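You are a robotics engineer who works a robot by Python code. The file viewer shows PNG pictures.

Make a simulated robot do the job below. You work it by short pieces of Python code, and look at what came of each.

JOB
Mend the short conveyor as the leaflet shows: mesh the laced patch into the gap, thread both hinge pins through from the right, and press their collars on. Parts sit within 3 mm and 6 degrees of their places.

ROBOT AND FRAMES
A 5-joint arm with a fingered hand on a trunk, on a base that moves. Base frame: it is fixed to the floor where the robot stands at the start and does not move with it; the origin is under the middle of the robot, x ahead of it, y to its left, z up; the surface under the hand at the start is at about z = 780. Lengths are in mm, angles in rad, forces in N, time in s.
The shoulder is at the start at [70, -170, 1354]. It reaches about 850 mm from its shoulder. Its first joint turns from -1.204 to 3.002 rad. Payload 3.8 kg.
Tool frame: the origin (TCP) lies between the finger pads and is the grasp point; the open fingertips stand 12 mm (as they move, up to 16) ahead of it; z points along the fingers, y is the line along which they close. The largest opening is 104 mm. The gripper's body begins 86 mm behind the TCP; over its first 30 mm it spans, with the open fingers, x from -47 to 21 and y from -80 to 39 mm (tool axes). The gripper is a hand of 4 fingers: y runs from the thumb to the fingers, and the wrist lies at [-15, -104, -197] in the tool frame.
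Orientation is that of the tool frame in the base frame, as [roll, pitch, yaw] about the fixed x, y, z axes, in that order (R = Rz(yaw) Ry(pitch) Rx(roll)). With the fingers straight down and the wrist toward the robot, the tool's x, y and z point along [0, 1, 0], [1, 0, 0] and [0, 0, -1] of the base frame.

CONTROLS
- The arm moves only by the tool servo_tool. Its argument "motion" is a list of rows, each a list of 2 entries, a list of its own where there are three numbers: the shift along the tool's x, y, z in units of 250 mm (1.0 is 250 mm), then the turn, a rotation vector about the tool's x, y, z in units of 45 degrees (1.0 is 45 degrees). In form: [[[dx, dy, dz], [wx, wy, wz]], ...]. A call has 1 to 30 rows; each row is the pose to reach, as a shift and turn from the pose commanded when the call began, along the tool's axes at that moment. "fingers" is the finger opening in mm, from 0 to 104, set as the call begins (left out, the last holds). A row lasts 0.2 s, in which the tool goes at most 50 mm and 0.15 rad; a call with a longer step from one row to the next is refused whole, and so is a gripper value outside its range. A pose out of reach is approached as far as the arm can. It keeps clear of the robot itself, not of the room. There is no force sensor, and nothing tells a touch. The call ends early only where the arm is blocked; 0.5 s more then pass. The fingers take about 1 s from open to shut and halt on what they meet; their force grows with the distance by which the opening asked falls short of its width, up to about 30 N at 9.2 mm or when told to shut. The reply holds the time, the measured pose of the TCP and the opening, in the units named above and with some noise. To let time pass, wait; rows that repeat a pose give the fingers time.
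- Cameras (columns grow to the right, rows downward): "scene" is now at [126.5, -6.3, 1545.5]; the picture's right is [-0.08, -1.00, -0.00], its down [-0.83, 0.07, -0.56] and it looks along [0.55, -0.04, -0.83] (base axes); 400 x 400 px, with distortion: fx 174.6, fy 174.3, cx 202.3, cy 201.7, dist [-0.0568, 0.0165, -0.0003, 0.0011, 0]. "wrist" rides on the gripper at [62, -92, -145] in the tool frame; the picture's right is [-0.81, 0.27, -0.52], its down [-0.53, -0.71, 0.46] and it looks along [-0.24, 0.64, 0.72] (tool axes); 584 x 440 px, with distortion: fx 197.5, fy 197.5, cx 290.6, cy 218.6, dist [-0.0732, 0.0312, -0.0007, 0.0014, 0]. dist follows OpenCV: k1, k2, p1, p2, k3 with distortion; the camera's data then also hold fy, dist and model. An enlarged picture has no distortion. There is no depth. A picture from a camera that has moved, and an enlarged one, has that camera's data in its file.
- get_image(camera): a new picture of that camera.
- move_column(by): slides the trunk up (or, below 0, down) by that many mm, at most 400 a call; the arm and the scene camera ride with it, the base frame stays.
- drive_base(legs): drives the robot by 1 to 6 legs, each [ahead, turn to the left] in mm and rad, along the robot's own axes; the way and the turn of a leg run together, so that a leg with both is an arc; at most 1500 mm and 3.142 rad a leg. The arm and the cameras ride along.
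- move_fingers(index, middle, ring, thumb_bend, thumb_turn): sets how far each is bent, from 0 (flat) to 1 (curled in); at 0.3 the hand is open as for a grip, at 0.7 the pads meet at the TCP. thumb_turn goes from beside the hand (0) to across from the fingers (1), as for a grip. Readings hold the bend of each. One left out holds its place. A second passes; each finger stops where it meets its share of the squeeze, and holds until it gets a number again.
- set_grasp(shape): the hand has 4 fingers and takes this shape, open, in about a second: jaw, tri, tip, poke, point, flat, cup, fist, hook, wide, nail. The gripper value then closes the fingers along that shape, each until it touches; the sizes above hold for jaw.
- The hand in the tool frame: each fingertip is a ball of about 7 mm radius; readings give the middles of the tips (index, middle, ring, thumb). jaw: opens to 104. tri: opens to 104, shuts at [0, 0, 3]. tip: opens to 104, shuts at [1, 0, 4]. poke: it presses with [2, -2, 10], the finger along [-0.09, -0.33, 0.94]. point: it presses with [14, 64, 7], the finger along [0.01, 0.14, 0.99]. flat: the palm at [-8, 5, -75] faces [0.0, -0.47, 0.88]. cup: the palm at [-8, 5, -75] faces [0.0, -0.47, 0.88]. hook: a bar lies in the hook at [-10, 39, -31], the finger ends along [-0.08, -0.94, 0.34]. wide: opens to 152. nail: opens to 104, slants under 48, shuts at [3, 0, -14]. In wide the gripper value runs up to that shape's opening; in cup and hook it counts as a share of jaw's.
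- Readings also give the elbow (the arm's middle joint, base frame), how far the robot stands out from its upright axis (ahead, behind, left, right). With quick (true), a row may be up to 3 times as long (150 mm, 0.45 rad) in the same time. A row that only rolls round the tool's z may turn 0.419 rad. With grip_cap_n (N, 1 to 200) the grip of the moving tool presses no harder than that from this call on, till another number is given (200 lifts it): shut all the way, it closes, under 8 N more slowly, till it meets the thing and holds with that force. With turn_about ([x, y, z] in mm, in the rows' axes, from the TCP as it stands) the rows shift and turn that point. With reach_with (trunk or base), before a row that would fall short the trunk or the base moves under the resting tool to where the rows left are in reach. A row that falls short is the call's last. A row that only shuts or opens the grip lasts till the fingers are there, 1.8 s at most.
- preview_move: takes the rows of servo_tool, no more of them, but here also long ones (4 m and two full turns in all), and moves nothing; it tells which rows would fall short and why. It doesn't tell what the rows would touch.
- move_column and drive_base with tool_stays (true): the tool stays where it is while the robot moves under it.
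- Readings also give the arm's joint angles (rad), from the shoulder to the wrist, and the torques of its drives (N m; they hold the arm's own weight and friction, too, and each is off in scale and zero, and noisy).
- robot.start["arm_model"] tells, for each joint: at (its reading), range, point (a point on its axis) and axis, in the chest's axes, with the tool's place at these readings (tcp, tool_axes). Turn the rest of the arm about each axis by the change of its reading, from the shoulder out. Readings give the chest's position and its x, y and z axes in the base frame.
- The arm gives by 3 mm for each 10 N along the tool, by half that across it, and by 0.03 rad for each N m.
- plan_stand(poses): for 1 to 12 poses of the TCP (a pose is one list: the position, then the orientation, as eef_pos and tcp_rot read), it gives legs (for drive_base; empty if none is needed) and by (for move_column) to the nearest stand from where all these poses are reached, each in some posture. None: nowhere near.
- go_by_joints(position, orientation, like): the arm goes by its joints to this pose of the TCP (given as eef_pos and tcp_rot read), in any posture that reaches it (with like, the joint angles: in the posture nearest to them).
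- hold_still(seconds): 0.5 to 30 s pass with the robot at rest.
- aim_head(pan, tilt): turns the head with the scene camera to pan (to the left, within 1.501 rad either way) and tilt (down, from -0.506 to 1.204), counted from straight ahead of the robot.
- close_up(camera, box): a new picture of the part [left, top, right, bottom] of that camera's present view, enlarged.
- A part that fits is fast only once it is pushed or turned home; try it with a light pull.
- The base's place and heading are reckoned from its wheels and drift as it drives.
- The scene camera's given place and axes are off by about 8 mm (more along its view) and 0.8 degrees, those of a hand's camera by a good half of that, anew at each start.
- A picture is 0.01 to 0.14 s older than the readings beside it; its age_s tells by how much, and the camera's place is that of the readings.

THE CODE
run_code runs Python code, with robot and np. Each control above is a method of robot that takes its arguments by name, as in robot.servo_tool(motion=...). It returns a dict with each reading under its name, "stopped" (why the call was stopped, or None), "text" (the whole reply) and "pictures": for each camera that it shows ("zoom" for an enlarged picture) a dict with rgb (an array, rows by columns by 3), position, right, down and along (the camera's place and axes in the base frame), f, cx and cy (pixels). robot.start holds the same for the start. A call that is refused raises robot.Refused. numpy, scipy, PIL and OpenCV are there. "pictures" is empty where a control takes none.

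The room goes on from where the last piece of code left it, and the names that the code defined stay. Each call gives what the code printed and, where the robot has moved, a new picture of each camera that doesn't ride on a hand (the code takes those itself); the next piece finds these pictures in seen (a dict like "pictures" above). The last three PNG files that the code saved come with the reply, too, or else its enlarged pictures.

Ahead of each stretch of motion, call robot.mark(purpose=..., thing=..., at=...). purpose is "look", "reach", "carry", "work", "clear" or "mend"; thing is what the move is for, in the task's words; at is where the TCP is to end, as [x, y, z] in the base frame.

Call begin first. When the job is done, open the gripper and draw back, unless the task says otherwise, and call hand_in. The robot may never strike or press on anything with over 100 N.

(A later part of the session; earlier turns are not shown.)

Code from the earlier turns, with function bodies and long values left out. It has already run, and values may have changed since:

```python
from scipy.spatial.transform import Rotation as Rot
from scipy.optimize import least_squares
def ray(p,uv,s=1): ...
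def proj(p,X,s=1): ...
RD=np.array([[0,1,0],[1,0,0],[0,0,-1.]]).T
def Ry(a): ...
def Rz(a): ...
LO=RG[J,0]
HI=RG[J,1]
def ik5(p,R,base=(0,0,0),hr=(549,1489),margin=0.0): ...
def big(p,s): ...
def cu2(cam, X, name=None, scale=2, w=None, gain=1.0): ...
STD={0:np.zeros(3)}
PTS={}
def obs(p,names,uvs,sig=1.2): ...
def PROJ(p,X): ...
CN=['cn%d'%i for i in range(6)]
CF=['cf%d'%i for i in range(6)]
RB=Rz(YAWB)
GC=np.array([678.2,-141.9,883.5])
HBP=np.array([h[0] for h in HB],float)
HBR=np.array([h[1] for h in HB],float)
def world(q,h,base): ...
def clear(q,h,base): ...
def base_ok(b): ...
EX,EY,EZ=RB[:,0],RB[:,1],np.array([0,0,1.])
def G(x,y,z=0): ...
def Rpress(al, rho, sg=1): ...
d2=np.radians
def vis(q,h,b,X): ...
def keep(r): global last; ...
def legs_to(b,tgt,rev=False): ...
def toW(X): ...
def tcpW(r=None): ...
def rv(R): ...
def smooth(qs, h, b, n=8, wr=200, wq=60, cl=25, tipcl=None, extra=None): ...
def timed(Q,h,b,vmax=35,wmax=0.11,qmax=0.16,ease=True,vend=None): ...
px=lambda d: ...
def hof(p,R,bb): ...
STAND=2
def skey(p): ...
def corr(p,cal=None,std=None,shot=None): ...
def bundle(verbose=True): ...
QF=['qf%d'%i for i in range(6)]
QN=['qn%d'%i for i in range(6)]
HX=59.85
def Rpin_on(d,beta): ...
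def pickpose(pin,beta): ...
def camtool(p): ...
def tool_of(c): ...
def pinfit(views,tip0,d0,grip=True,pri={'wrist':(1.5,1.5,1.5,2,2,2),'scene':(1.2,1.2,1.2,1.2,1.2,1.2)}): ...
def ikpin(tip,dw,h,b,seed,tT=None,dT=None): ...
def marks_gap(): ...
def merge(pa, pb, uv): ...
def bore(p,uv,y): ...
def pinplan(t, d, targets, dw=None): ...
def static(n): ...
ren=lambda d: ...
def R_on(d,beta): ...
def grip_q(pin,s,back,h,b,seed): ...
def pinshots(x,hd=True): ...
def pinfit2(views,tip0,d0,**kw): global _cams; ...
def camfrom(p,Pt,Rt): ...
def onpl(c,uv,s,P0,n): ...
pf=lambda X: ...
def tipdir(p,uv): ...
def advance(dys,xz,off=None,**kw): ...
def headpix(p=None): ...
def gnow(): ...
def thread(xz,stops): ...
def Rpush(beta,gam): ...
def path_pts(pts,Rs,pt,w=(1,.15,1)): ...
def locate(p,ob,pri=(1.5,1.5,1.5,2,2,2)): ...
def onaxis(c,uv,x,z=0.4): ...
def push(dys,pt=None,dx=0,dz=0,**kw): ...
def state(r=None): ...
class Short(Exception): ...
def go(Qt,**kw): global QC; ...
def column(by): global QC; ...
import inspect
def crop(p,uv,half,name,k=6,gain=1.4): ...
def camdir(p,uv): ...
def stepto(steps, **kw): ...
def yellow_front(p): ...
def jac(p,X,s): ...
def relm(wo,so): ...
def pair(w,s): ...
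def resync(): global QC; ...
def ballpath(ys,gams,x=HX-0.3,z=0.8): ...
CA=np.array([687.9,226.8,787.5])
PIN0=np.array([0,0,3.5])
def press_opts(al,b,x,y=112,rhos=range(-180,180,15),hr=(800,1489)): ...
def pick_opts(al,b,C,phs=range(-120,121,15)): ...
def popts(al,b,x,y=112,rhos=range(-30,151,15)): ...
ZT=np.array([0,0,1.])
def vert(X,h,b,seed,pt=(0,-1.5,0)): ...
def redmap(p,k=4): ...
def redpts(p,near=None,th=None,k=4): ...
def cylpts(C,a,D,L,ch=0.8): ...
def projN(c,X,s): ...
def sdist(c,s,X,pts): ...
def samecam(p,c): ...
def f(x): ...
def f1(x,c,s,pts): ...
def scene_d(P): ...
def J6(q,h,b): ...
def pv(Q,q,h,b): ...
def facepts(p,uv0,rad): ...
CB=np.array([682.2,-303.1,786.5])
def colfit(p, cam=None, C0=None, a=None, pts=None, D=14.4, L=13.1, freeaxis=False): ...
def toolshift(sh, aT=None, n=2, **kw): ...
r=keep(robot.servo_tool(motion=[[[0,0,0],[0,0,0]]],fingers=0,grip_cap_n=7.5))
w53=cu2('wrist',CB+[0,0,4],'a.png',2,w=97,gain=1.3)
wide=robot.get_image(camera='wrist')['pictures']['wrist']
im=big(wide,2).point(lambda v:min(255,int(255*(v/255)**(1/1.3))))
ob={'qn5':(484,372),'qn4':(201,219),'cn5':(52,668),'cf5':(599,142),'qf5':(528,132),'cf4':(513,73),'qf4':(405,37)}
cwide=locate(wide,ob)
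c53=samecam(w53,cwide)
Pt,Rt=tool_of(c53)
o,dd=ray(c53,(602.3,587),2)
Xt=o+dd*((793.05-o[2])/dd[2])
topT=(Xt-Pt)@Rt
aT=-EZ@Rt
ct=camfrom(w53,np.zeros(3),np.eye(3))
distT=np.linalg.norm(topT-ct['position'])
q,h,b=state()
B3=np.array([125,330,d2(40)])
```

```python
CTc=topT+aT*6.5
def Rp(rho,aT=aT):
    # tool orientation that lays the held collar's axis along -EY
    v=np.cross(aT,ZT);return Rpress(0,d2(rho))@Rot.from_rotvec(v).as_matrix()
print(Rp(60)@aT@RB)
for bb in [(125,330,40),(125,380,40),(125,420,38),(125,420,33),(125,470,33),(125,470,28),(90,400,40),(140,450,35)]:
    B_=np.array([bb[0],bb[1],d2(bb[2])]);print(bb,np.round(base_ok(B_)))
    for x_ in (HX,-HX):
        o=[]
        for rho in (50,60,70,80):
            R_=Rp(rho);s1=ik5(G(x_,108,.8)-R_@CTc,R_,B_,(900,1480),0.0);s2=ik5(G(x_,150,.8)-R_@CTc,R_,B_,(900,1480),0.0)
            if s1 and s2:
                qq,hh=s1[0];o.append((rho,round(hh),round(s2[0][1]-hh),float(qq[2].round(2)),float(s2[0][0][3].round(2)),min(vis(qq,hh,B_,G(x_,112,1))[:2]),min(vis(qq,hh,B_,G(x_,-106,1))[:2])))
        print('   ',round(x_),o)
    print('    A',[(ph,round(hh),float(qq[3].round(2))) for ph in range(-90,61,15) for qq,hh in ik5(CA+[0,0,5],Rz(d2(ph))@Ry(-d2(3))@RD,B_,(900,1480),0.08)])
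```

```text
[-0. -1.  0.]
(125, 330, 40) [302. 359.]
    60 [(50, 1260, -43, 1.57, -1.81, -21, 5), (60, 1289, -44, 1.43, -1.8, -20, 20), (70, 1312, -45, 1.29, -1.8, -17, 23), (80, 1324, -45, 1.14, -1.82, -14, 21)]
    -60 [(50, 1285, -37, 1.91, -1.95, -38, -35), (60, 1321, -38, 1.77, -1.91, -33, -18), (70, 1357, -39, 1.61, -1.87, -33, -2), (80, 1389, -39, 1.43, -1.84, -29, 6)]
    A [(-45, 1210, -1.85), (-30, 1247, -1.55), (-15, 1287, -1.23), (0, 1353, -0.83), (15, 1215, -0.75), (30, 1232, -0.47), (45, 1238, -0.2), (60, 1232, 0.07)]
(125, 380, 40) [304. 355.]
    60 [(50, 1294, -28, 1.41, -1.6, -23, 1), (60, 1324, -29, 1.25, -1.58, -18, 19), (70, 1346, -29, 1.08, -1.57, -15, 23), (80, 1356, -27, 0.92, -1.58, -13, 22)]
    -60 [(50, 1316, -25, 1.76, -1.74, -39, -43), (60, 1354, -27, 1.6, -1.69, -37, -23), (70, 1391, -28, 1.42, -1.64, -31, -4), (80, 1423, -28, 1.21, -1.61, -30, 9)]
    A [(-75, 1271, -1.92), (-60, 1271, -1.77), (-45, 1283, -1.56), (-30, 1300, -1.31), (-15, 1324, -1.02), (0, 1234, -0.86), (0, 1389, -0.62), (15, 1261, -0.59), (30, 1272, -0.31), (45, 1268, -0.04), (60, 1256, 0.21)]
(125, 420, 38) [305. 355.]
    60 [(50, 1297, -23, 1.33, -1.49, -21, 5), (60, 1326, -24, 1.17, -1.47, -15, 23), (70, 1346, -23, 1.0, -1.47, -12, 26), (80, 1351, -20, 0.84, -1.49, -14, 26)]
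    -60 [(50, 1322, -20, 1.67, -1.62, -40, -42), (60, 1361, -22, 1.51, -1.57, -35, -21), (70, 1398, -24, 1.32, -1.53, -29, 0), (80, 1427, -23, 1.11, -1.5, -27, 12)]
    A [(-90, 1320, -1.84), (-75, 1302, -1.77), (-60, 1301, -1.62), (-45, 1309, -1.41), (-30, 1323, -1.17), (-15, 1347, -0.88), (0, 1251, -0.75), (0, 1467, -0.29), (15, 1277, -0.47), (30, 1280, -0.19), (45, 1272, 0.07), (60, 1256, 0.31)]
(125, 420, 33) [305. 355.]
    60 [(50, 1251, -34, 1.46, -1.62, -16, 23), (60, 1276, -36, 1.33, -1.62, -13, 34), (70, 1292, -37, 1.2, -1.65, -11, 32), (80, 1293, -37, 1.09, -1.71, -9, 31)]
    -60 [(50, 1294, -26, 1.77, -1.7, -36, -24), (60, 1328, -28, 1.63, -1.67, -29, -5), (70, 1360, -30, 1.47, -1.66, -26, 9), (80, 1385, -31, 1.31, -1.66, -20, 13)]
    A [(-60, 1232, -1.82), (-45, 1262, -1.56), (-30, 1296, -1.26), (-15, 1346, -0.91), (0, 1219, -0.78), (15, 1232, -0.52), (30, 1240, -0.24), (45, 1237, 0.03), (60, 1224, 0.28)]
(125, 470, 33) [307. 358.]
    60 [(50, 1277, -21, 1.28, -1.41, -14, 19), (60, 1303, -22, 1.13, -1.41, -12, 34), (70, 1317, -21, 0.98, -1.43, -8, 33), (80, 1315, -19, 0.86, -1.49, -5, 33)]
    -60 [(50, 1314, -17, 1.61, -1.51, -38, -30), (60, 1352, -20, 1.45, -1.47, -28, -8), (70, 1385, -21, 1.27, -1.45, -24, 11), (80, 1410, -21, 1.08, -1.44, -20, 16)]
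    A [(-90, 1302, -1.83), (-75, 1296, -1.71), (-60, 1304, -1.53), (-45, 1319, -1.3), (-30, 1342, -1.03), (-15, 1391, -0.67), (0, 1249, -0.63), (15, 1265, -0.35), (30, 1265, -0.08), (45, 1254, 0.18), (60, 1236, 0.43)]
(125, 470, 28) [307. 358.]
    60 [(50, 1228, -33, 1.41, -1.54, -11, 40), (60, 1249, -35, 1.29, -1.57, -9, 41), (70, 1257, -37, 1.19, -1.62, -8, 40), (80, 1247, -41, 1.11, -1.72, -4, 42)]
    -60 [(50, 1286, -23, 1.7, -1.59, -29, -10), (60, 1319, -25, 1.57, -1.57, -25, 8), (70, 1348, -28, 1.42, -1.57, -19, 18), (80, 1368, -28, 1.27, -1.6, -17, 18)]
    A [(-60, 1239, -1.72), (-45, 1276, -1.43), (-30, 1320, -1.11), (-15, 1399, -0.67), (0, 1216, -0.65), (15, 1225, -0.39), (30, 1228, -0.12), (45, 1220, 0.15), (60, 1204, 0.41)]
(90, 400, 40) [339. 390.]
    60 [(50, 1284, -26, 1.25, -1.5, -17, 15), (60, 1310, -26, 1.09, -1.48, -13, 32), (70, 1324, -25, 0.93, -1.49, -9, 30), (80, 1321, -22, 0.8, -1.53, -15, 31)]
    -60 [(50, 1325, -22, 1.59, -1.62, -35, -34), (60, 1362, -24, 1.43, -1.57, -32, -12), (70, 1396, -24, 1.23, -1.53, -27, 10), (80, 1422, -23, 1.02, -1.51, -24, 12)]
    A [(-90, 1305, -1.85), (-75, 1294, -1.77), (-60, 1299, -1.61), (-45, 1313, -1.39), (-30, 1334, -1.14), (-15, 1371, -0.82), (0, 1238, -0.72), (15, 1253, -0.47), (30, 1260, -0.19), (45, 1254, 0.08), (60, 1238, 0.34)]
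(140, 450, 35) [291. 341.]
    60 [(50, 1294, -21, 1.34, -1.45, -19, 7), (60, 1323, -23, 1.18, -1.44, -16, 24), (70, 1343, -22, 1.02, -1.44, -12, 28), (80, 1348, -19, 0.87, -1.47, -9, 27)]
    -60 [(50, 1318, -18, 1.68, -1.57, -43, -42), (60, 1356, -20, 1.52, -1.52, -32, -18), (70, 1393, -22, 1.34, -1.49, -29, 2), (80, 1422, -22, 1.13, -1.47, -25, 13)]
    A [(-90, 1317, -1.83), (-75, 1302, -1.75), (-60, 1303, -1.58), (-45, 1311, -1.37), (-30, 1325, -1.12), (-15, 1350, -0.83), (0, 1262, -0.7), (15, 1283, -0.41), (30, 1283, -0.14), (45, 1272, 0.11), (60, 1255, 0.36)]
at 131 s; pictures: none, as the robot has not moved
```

```python
B3=np.array([125,440,d2(34)]);H3=1308.
qh,e,_=ikpin(G(HX,150,.8),-EY,H3,B3,np.array([-0.1,0.97,1.35,-1.6,-0.7]),CTc,aT);print(qh,e)
def rho_of(R): y=R[:,1]@RB;return np.degrees(np.arctan2(-y[2],y[0]))
for y_ in (150,130,108):
    qq,e,_=ikpin(G(HX,y_,.8),-EY,H3,B3,qh,CTc,aT);print(y_,qq,round(e,2),round(rho_of(world(qq,H3,B3)[1]),1))
q,h,b=state()
def ext(x,h):
    P_,R_,E_,W_,S_=world(x,h,np.zeros(3));X=np.vstack([P_+HBP@R_.T,P_,E_]);rr=np.r_[HBR,15,60]
    return (np.linalg.norm(X[:,:2],axis=1)+rr).max(),(X[:,2]-rr).min(),(-X[:,1]+rr).max()
for f_ in np.linspace(0,1,6):
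    x=q+(qh-q)*f_;print(x,world(x,H3,np.zeros(3))[0].round(),np.round(ext(x,H3)))
def fcar(x):
    e_=ext(x,H3);return np.r_[(x-q)*[1,1,1,.6,.35],(x-qh)*[1,1,1,.6,.35],max(0,e_[0]-620)/10,max(0,985-e_[1])/10,max(0,90-clear(x,H3,np.array([-500,0,0.]))[2])/10]
qc=least_squares(fcar,(q+qh)/2,bounds=(LO+.1,HI-.1)).x;print(qc,world(qc,H3,np.zeros(3))[0].round(),np.round(ext(qc,H3)),np.round(clear(qc,H3,b)))
```

```text
[ 0.08  0.85  1.13 -1.52 -1.07] 5.723599247672783
150 [ 0.08  0.85  1.13 -1.52 -1.07] 5.72 78.0
130 [ 0.07  0.87  1.08 -1.46 -1.05] 0.85 76.9
108 [-0.07  0.92  1.15 -1.34 -0.8 ] 0.0 64.8
[-0.99  1.88  1.62 -0.29  2.17] [ 444. -535.  913.] [745. 898. 588.]
[-0.77  1.67  1.52 -0.54  1.52] [ 439. -665.  967.] [822. 952. 685.]
[-0.56  1.47  1.42 -0.78  0.87] [ 381. -756.  997.] [862. 982. 771.]
[-0.35  1.26  1.33 -1.03  0.23] [ 307. -788.  987.] [862. 968. 803.]
[-0.13  1.06  1.23 -1.27 -0.42] [ 261. -763.  945.] [830. 914. 778.]
[ 0.08  0.85  1.13 -1.52 -1.07] [ 265. -697.  893.] [764. 855. 712.]
[-0.48  1.33  2.07 -0.3   0.63] [ 487. -359. 1000.] [620. 985. 559.] [112. 178. 276.]
at 131 s; pictures: none, as the robot has not moved
```

```python
H3=1280.;qh,e,_=ikpin(G(HX,145,.8),-EY,H3,B3,np.array([-0.1,0.97,1.35,-1.6,-0.7]),CTc,aT);print(qh,e,rho_of(world(qh,H3,B3)[1]))
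def fcar(x):
    e_=ext(x,H3);return np.r_[(x-q)*[1,1,1,.8,.35],(x-qh)*[1,1,1,.8,.35],max(0,e_[0]-650)/10,max(0,985-e_[1])/10,max(0,x[3]+0.55)*20]
qc=least_squares(fcar,(q+qh)/2,bounds=(LO+.1,HI-.1)).x;print(qc,world(qc,H3,np.zeros(3))[0].round(),np.round(ext(qc,H3)),np.round(clear(qc,H3,b)))
Q=timed(smooth([q,qc],H3,b,n=7,cl=50),H3,b,vmax=35,wmax=0.13,qmax=0.16)
for x in Q: print(((world(x,H3,b)[0]-GC)@RB).round(),x,np.round(clear(x,H3,b)))
L=legs_to(b,B3);print(L)
def drivesim(b,legs,x,h,n=8):
    out=[];c=np.array(b,float)
    for l,t_ in legs:
        for i in range(n):
            c=c+[l/n*np.cos(c[2]+t_/n/2),l/n*np.sin(c[2]+t_/n/2),t_/n];out.append((int(min(clear(x,h,c)[:2])),int(base_ok(c)[1])))
    return out,c
print(drivesim(b,L,qc,H3))
```

```text
[-0.09  0.94  1.33 -1.49 -0.76] 6.662008401922855e-07 62.42851911235112
[-0.44  1.42  2.14 -0.62  0.76] [ 494. -399. 1000.] [650. 985. 565.] [116. 183. 276.]
[  16. -151.    3.] [-0.95  1.85  1.66 -0.33  2.09] [ 38. 132. 317.]
[  19. -136.   15.] [-0.88  1.81  1.73 -0.39  1.94] [ 41. 137. 316.]
[  21. -121.   27.] [-0.81  1.76  1.8  -0.44  1.79] [ 49. 143. 316.]
[  23. -106.   39.] [-0.75  1.71  1.86 -0.49  1.64] [ 58. 150. 315.]
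[ 25. -90.  51.] [-0.69  1.66  1.91 -0.53  1.49] [ 68. 157. 312.]
[ 27. -75.  63.] [-0.63  1.61  1.97 -0.56  1.33] [ 77. 164. 307.]
[ 29. -59.  76.] [-0.58  1.56  2.02 -0.59  1.18] [ 87. 169. 300.]
[ 30. -43.  88.] [-0.53  1.51  2.06 -0.6   1.03] [ 97. 174. 292.]
[ 32. -27. 101.] [-0.48  1.46  2.11 -0.61  0.88] [108. 179. 283.]
[ 33. -18. 108.] [-0.45  1.43  2.13 -0.62  0.8 ] [114. 182. 278.]
[ 33. -13. 112.] [-0.44  1.42  2.14 -0.62  0.76] [116. 183. 276.]
[[0.0, 1.4290378971669728], [303.83634663836773, 0.0], [0.0, -1.0333837303443416]]
([(116, 419), (125, 419), (138, 419), (157, 419), (193, 419), (225, 419), (229, 419), (229, 419), (229, 399), (229, 383), (229, 369), (229, 359), (229, 353), (229, 351), (229, 353), (229, 355), (229, 355), (229, 355), (229, 355), (229, 355), (229, 355), (198, 355), (165, 355), (159, 355)], array([125.  , 440.  ,   0.59]))
at 131 s; pictures: none, as the robot has not moved
```

```python
robot.mark(purpose='carry',thing='first collar',at=list(map(float,G(HX,115,0.8))))
r=keep(robot.servo_tool(motion=[[[0,0,0],[0,0,0]]],fingers=0,grip_cap_n=18))
print(r['fingertips'],r['bend'])
w54=cu2('wrist',CB+[0,0,4],'a.png',2,w=97,gain=1.3)
assert r['finger_gap']>4
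r=column(H3-state()[1])
P,R=tcpW();w55=cu2('wrist',P+R@CTc,'b.png',2,w=97,gain=1.3);print(r['fingertips'])
print(proj(camfrom(w55,np.zeros(3),np.eye(3)),topT,2))
```

```text
stopped None t 131.3 eef [661.6, -301.0, 793.3] [3.094, 0.002, 1.414] gap 5.6 q [-0.984, 1.871, 0.0, 1.62, 0.0, -0.293, 2.164] base [116.0, 133.2, 0.212] chest [117.9, 132.4, 1190.6]
[[8.7, 6.7, 4.4], [-8.8, 11.2, 3.9], [-24.7, -6.1, -62.2], [0.8, -9.8, 2.6]] [0.7, 0.68, 1.0, 0.67, 1.0]
stopped None t 132.9 eef [660.4, -301.7, 883.8] [3.094, 0.002, 1.414] gap 5.8 q [-0.983, 1.868, 0.0, 1.621, 0.0, -0.293, 2.161] base [116.0, 133.2, 0.212] chest [117.1, 132.4, 1279.2]
[[8.7, 6.7, 4.4], [-9.1, 9.7, 3.7], [-24.6, -3.9, -66.1], [0.8, -9.8, 2.6]]
[614.44 574.16]
at 133 s; pictures: scene, a.png, b.png
```

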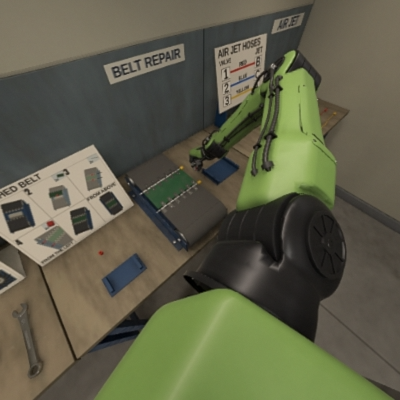

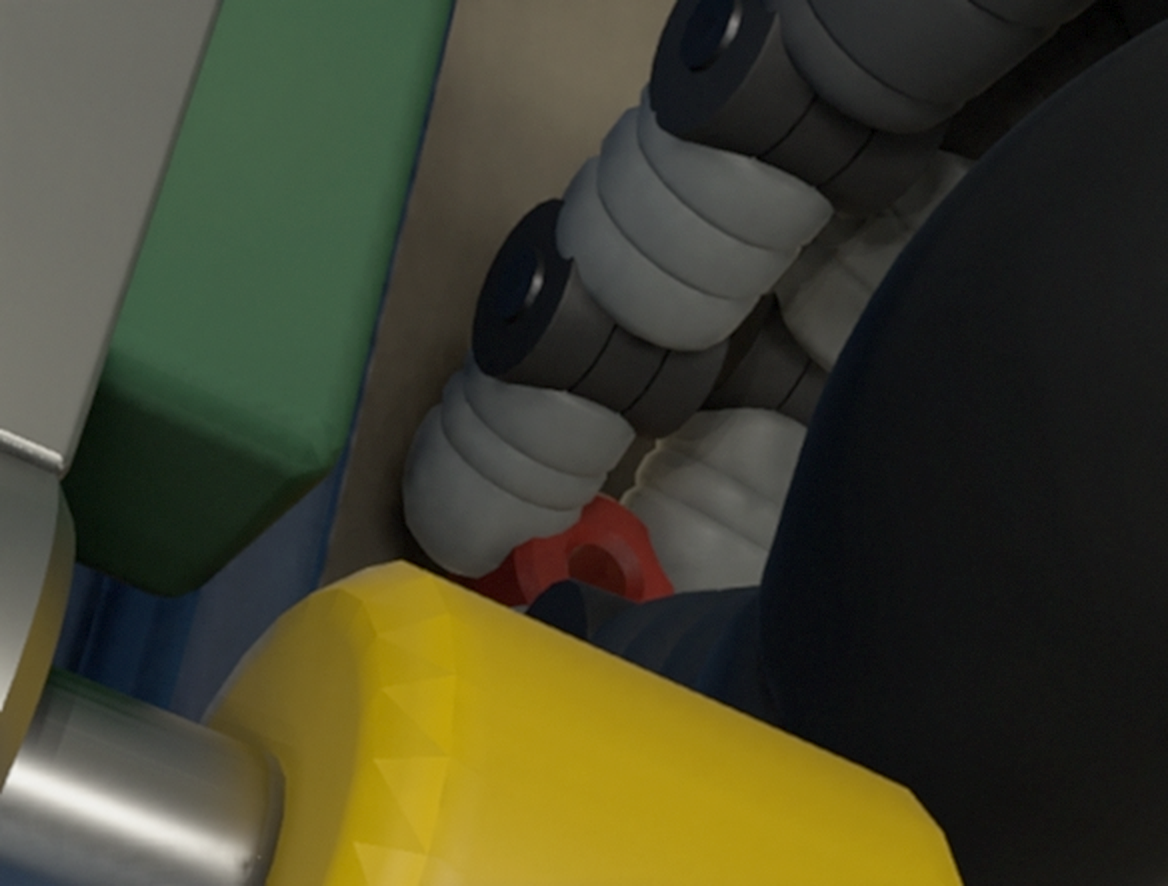

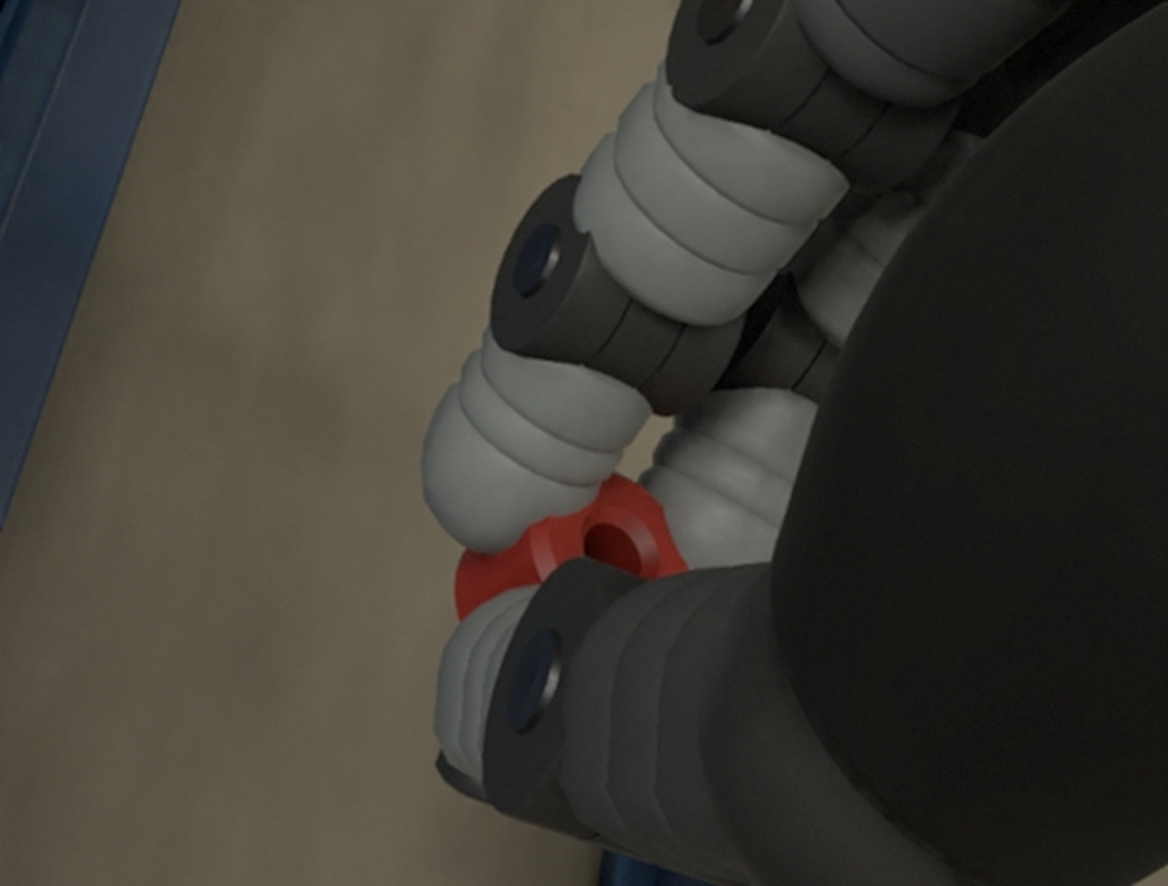

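```python
q,h,b=state()
Q=timed(smooth([q,qc],h,b,n=7,cl=50),h,b,vmax=35,wmax=0.13,qmax=0.16)
r=go(Q)
P,R=tcpW();w56=cu2('wrist',P+R@CTc,'b.png',2,w=97,gain=1.3);s56=cu2('scene',P+R@CTc,'a.png',3,w=40,gain=1.25);print(r['fingertips'],PROJ(s56,P+R@CTc))
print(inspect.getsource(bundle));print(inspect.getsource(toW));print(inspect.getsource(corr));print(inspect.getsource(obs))
```

```text
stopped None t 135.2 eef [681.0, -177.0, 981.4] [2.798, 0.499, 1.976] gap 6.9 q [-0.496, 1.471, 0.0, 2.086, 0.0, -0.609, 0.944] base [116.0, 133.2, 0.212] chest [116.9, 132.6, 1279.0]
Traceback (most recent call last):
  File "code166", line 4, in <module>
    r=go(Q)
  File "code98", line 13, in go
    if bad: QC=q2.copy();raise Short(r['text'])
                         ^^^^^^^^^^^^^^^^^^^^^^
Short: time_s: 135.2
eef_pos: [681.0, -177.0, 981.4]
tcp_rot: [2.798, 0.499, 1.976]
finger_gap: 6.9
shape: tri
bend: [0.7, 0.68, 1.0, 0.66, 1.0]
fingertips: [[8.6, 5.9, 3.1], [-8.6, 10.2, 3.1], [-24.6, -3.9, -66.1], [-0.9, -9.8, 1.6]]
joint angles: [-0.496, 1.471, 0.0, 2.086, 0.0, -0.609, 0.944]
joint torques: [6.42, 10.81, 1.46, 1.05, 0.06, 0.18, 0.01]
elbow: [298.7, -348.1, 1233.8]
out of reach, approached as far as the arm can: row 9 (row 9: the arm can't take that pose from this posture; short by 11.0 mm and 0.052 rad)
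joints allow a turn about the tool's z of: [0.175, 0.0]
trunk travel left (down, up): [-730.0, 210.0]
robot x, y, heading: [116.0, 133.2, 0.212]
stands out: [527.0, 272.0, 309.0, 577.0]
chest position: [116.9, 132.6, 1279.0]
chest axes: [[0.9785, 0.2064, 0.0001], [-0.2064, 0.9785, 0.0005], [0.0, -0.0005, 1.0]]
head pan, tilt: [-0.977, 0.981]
at 135 s; pictures: scene
```

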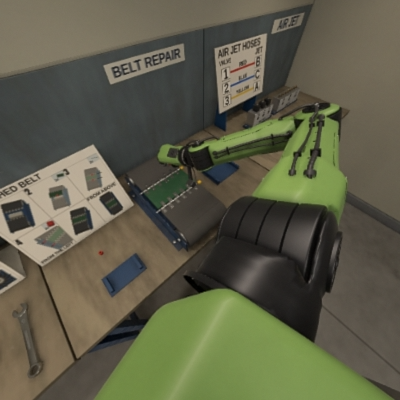

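```python
resync();q,h,b=state();print(np.round(ext(q,h)),drivesim(b,legs_to(b,B3),q,h))
P,R=tcpW();w56=cu2('wrist',P+R@CTc,'b.png',2,w=97,gain=1.3);s56=cu2('scene',P+R@CTc,'a.png',3,w=40,gain=1.25);print(PROJ(s56,P+R@CTc),proj(camfrom(w56,np.zeros(3),np.eye(3)),topT,2))
```

```text
[665. 967. 567.] ([(101, 420), (104, 420), (116, 420), (132, 420), (165, 420), (214, 420), (214, 420), (214, 420), (214, 400), (214, 383), (214, 370), (214, 360), (214, 353), (214, 351), (214, 353), (214, 355), (214, 355), (214, 355), (214, 355), (214, 355), (214, 355), (176, 355), (139, 355), (139, 355)], array([125.  , 440.  ,   0.59]))
[676.19 724.51] [602.19 454.16]
at 135 s; pictures: b.png, a.png
```

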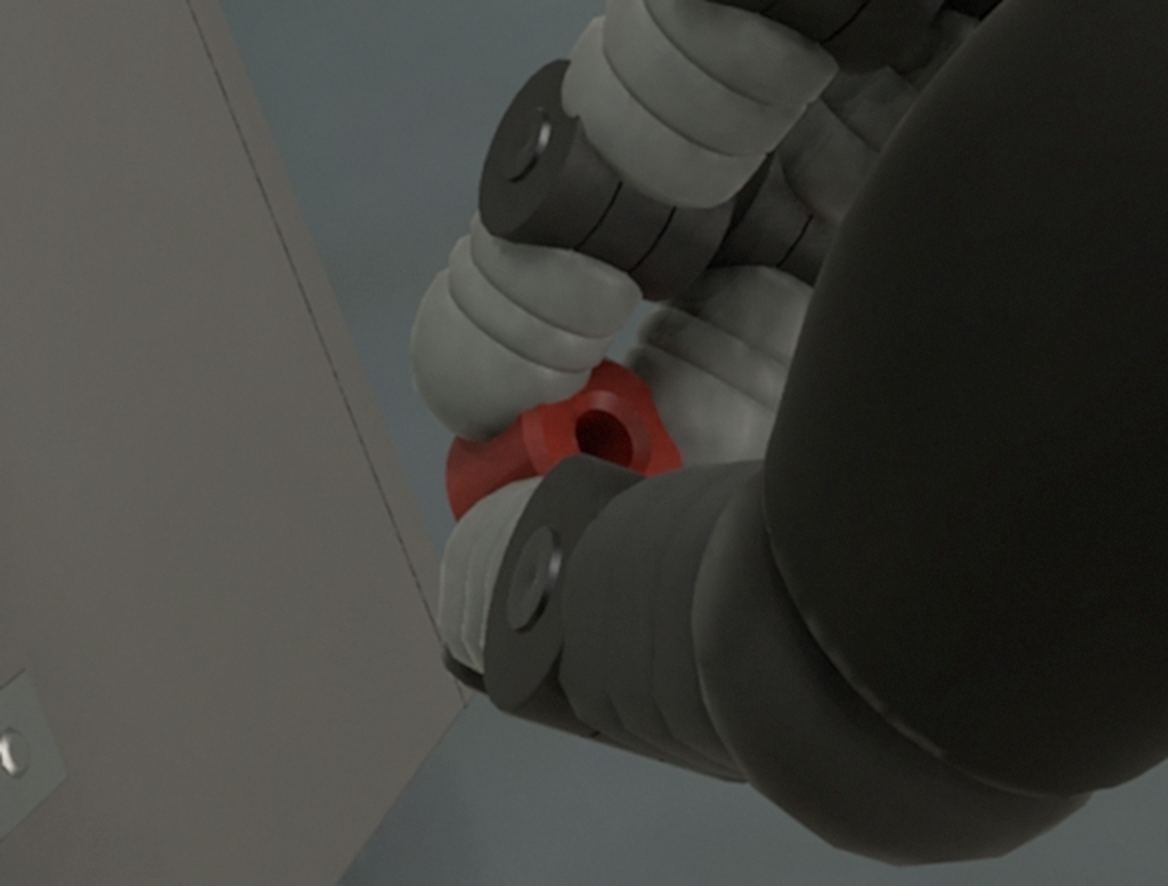

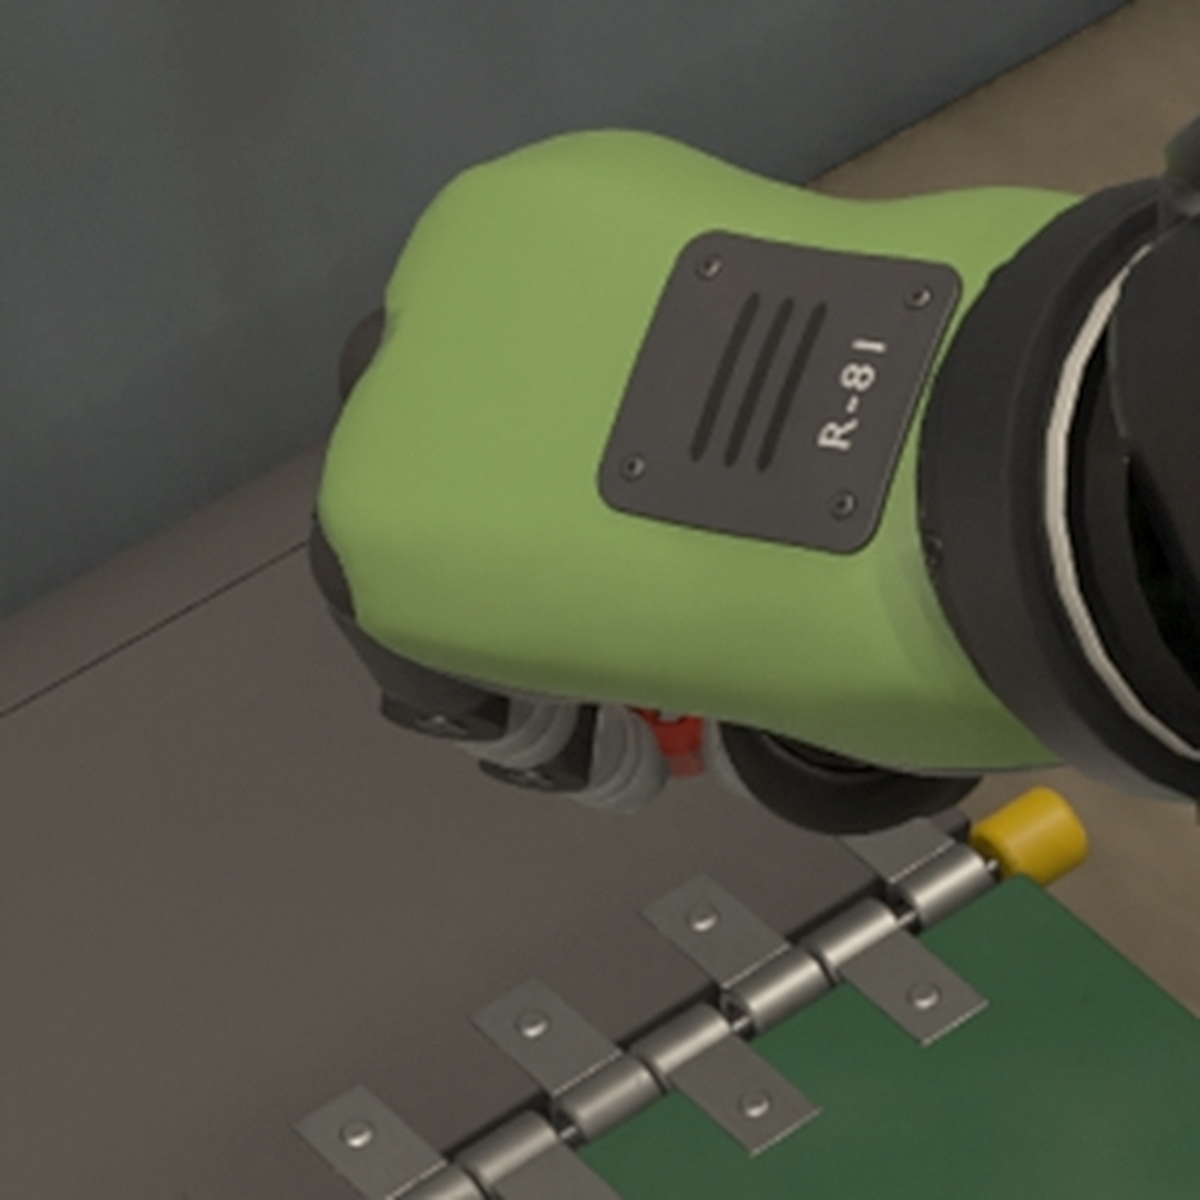

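```python
L=legs_to(b,B3);print(L)
STD[3]=STD[2].copy()
r=keep(robot.drive_base(legs=L));STAND=3
print(r['text']);q,h,b=state();print(b,np.degrees(b[2]))
s57=cu2('scene',G(0,20),'a.png',2.3,w=70,gain=1.25)
print({n:PROJ(s57,static(n)).round().astype(int).tolist() for n in QF+QN+CN+CF})
s57b=cu2('scene',CA,'b.png',2.3,w=66,gain=1.25);print(PROJ(s57b,PTS['colA']))
```

```text
[[0.0, 1.4254863532016078], [303.4662271197071, 0.0], [0.0, -1.0298321863789757]]
stopped None t 143.6 eef [722.3, 378.3, 980.5] [2.798, 0.494, 2.392] gap 7.6 q [-0.499, 1.485, 0.0, 2.087, 0.0, -0.611, 0.962] base [81.1, 429.4, 0.621] chest [80.2, 430.9, 1276.4]
time_s: 143.6
eef_pos: [722.3, 378.3, 980.5]
tcp_rot: [2.798, 0.494, 2.392]
finger_gap: 7.6
shape: tri
bend: [0.7, 0.68, 1.0, 0.66, 1.0]
fingertips: [[9.1, 6.4, 2.7], [-8.1, 10.4, 3.2], [-24.6, -3.9, -66.1], [-0.2, -9.9, 2.5]]
joint angles: [-0.499, 1.485, 0.0, 2.087, 0.0, -0.611, 0.962]
joint torques: [5.77, 11.36, 1.27, 1.34, -0.02, 0.12, 0.04]
elbow: [442.9, 68.5, 1236.8]
trunk travel left (down, up): [-729.0, 211.0]
robot x, y, heading: [81.1, 429.4, 0.621]
stands out: [528.0, 272.0, 309.0, 576.0]
chest position: [80.2, 430.9, 1276.4]
chest axes: [[0.8109, 0.5851, -0.0001], [-0.5851, 0.8109, 0.0002], [0.0002, -0.0001, 1.0]]
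head pan, tilt: [-0.977, 0.981]
[107.23 435.61   0.61] 35.23170706616935
{'qf0': [279, 476], 'qf1': [354, 457], 'qf2': [428, 438], 'qf3': [501, 419], 'qf4': [573, 401], 'qf5': [644, 383], 'qn0': [438, 619], 'qn1': [516, 597], 'qn2': [593, 577], 'qn3': [668, 556], 'qn4': [743, 536], 'qn5': [817, 516], 'cn0': [460, 700], 'cn1': [540, 678], 'cn2': [618, 655], 'cn3': [696, 633], 'cn4': [772, 612], 'cn5': [847, 590], 'cf0': [272, 406], 'cf1': [345, 387], 'cf2': [417, 369], 'cf3': [488, 351], 'cf4': [558, 334], 'cf5': [627, 316]}
[484.35 526.26]
at 144 s; pictures: scene, a.png, b.png
```

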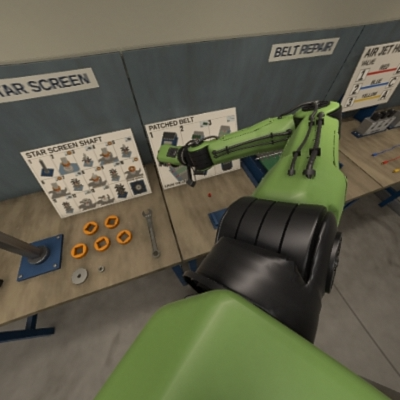

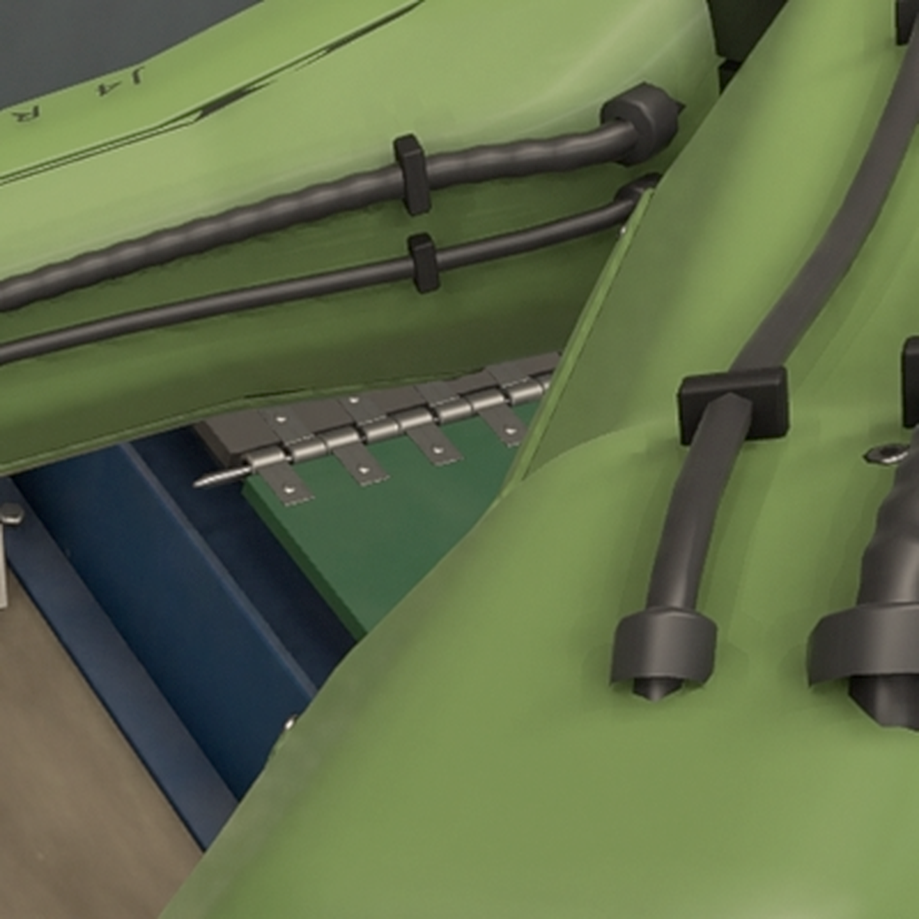

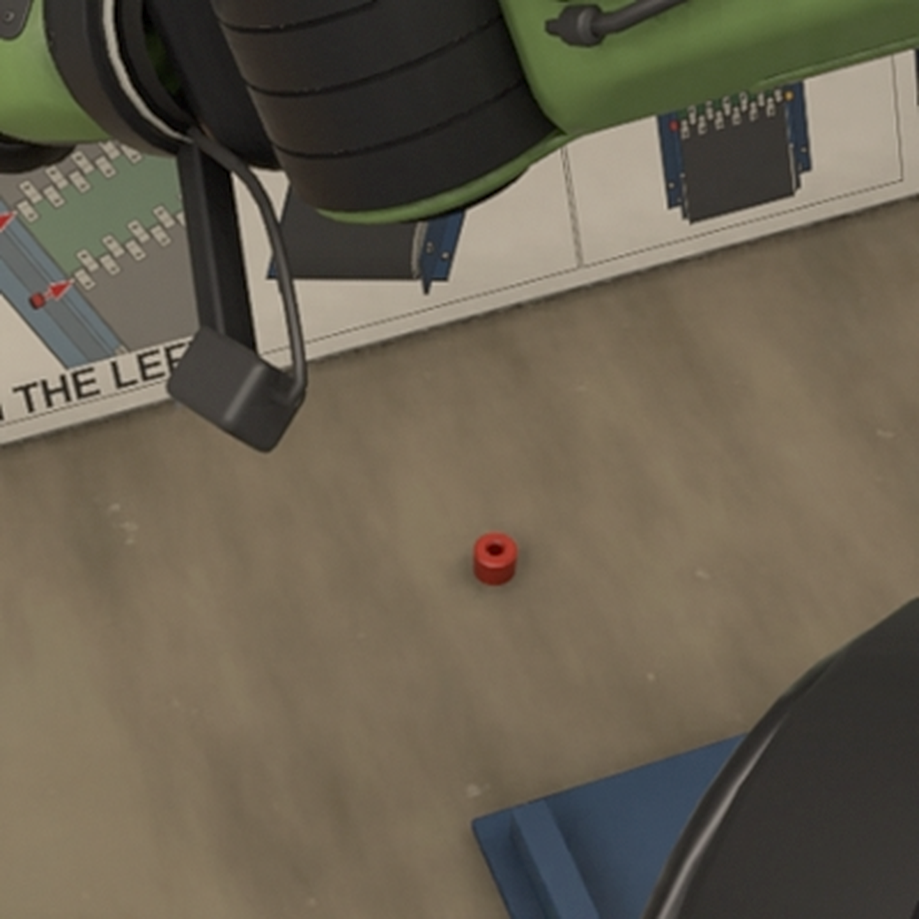

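```python
OB3=[(s57,static(n),uv) for n,uv in {'cf0':(281,420),'cf1':(354,400),'qf0':(290,490),'qf1':(364,470),'qf2':(438,451),'qf3':(511,431)}.items()]+[(s57b,PTS['colA'],(495.5,549))]
def fitstand(OB,k=3):
    def f(x):
        STD[k]=x.copy();return np.concatenate([(PROJ(p,X)-uv)/1.5 for p,X,uv in OB])
    s=least_squares(f,STD[k].copy());STD[k]=s.x.copy();print('stand',s.x,'rms',np.sqrt((s.fun**2).mean()),(s.fun*1.5).round(1),np.sqrt(np.diag(np.linalg.inv(s.jac.T@s.jac))))
print(STD[2]);fitstand(OB3)
resync();q,h,b=state();print(b,np.degrees(b[2]),h)
wide=robot.get_image(camera='wrist')['pictures']['wrist'];wide.update(s=2,cam='wrist',stand=STAND);big(wide,2).save('b.png')
print(PROJ(wide,PTS['colA']))
for x_ in (HX,-HX):
    o=[]
    for rho in (40,50,60,70,80):
        R_=Rp(rho);s1=ik5(G(x_,108,.8)-R_@CTc,R_,b,(900,1480),0.0);s2=ik5(G(x_,140,.8)-R_@CTc,R_,b,(900,1480),0.0)
        if s1 and s2: print(round(x_),rho,round(s1[0][1]),round(s2[0][1]),s1[0][0],vis(*s1[0],b,G(x_,112,1)),vis(*s1[0],b,G(x_,-106,1)))
```

```text
[ 21.63  -0.53 -10.13]
stand [ 29.22  -0.21 -19.12] rms 0.24646069222223593 [ 0.1 -0.9 -0.1  0.1 -0.6 -0.1  0.3  0.2  0.3 -0.3  0.2  0.5 -0.1  0.3] [0.29 0.32 1.93]
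[119.67 440.53   0.61] 34.71643175248175 1276.4
[-107.85 1383.57]
60 40 1244 1227 [-0.41  1.16  1.46 -1.35 -0.17] [16, -20, 7, 55] [-3, 11, 163, 62]
60 50 1275 1257 [-0.26  1.04  1.33 -1.33 -0.45] [16, -15, 7, 52] [16, 31, 166, 59]
60 60 1302 1283 [-0.12  0.95  1.18 -1.31 -0.69] [14, -13, 9, 49] [31, 46, 169, 57]
60 70 1317 1299 [ 0.01  0.9   1.03 -1.32 -0.92] [9, -10, 13, 47] [31, 59, 172, 55]
60 80 1318 1301 [ 0.13  0.87  0.91 -1.37 -1.13] [-3, -7, 18, 47] [31, 71, 175, 55]
-60 40 1280 1266 [-0.88  1.24  1.77 -1.49  0.27] [-27, -46, 8, 38] [-56, -50, 157, 52]
-60 50 1313 1298 [-0.71  1.09  1.66 -1.43 -0.05] [-19, -37, 7, 34] [-31, -22, 160, 49]
-60 60 1349 1333 [-0.54  0.95  1.5  -1.39 -0.35] [-17, -29, 7, 30] [-10, 6, 164, 45]
-60 70 1383 1365 [-0.39  0.85  1.33 -1.36 -0.61] [-18, -26, 10, 26] [8, 23, 168, 41]
-60 80 1409 1391 [-0.25  0.77  1.14 -1.34 -0.84] [-19, -22, 14, 23] [14, 41, 172, 39]
at 144 s; pictures: b.png
```

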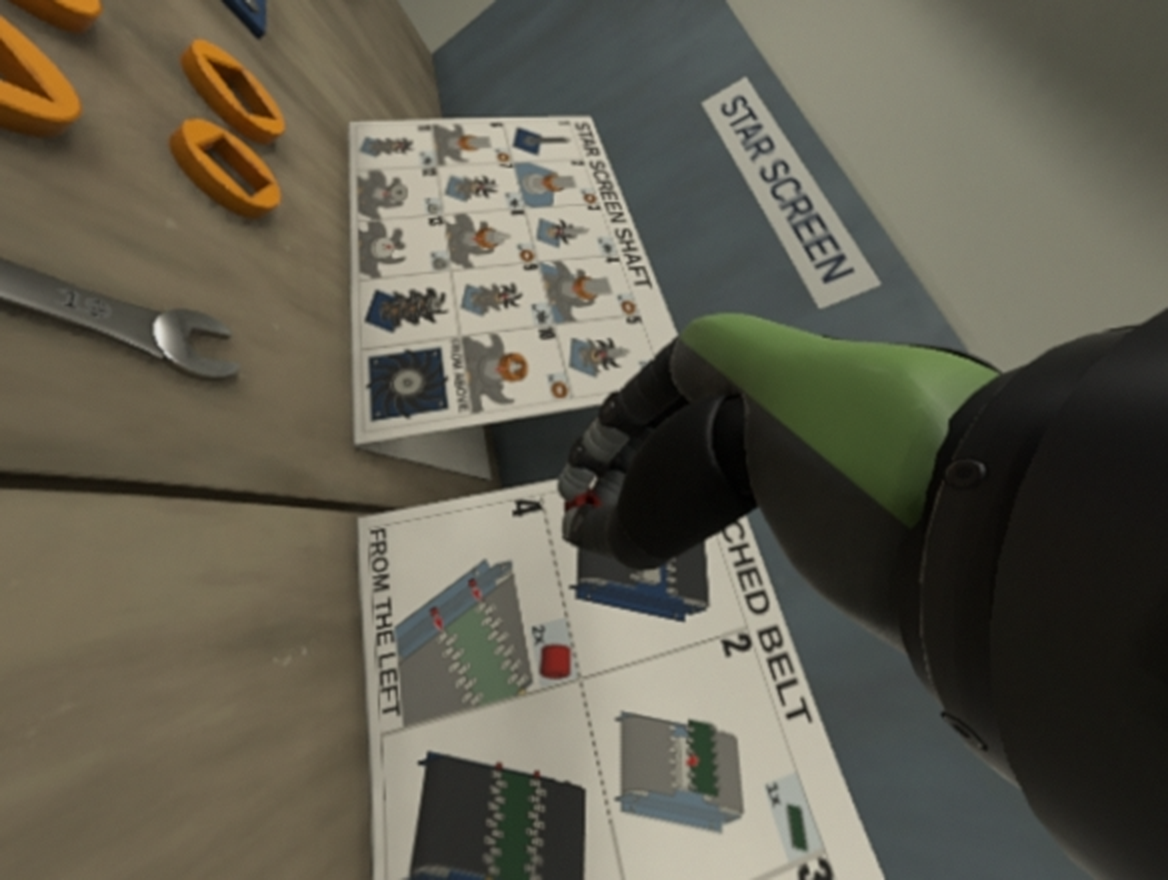

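```python
l1=cu2('wrist',(240,312),'a.png',2,w=130,gain=1.2)
l2=cu2('wrist',(255,405),'b.png',2,w=100,gain=1.2)
l3=cu2('scene',PTS['colA']+[150,-120,60],'c.png',2.5,w=60,gain=1.2)
```

```text
at 144 s; pictures: a.png, b.png, c.png
```

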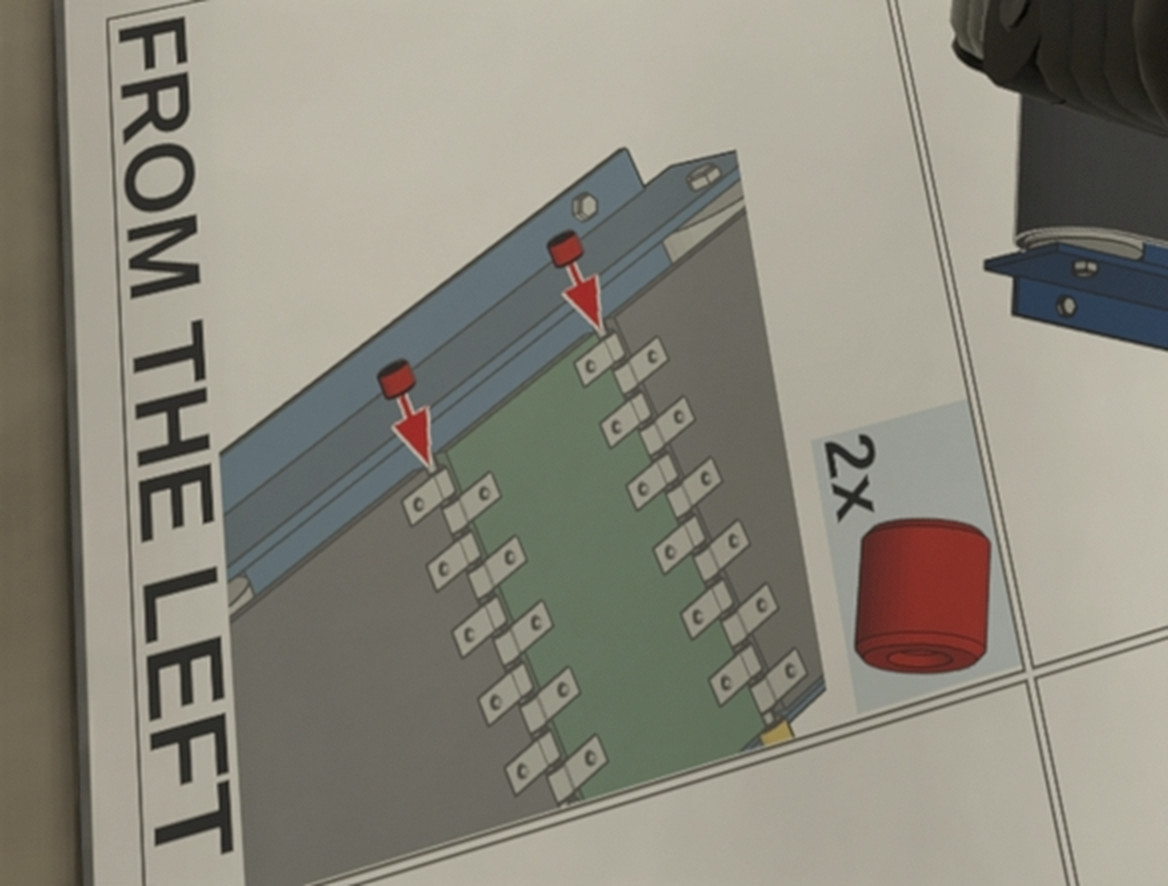

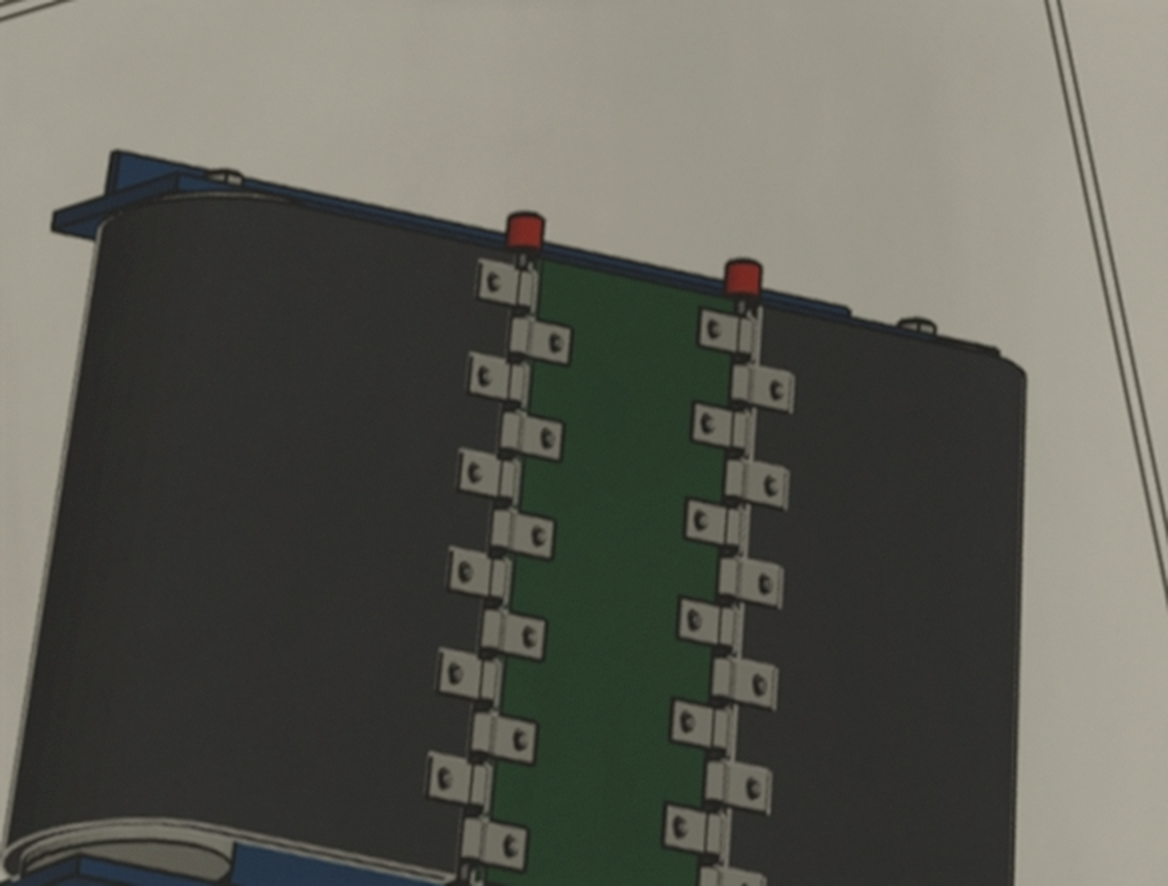

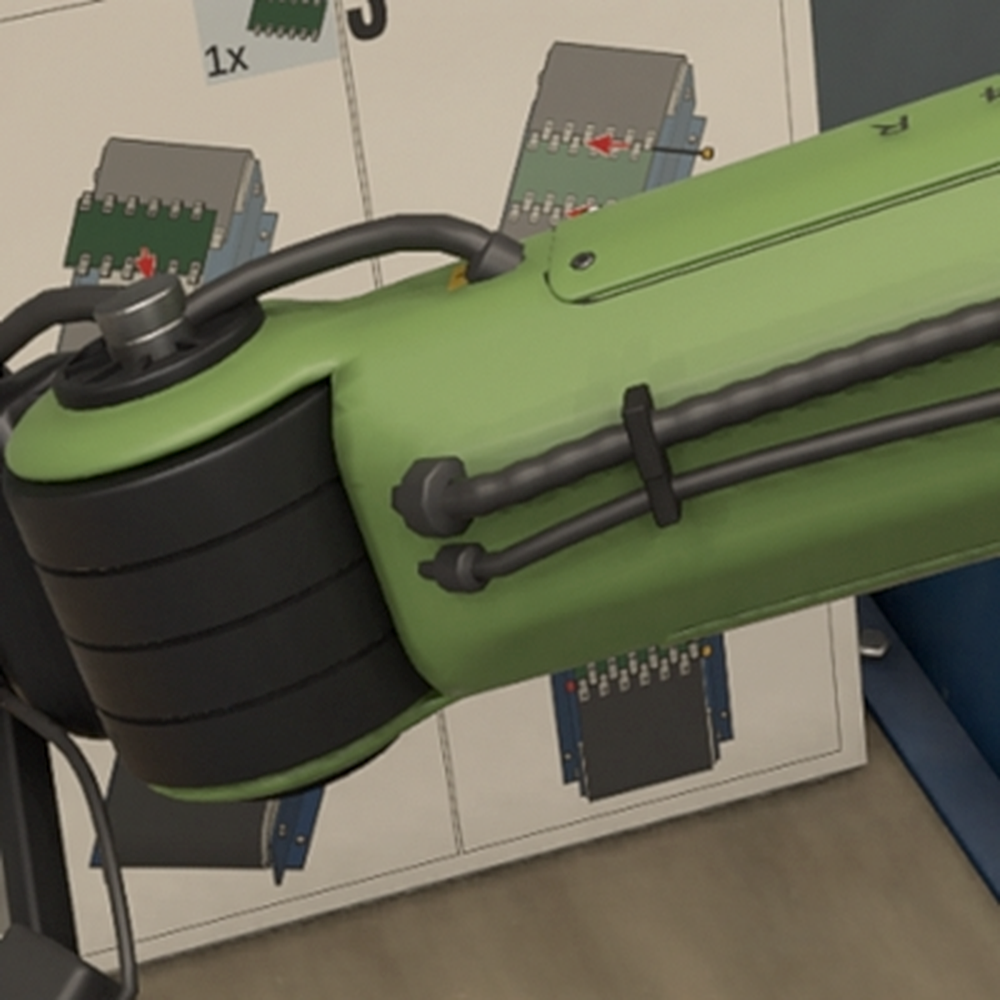

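```python
l4=cu2('wrist',(228,300),'a.png',2,w=44,gain=1.7)
```

```text
at 144 s; pictures: a.png
```

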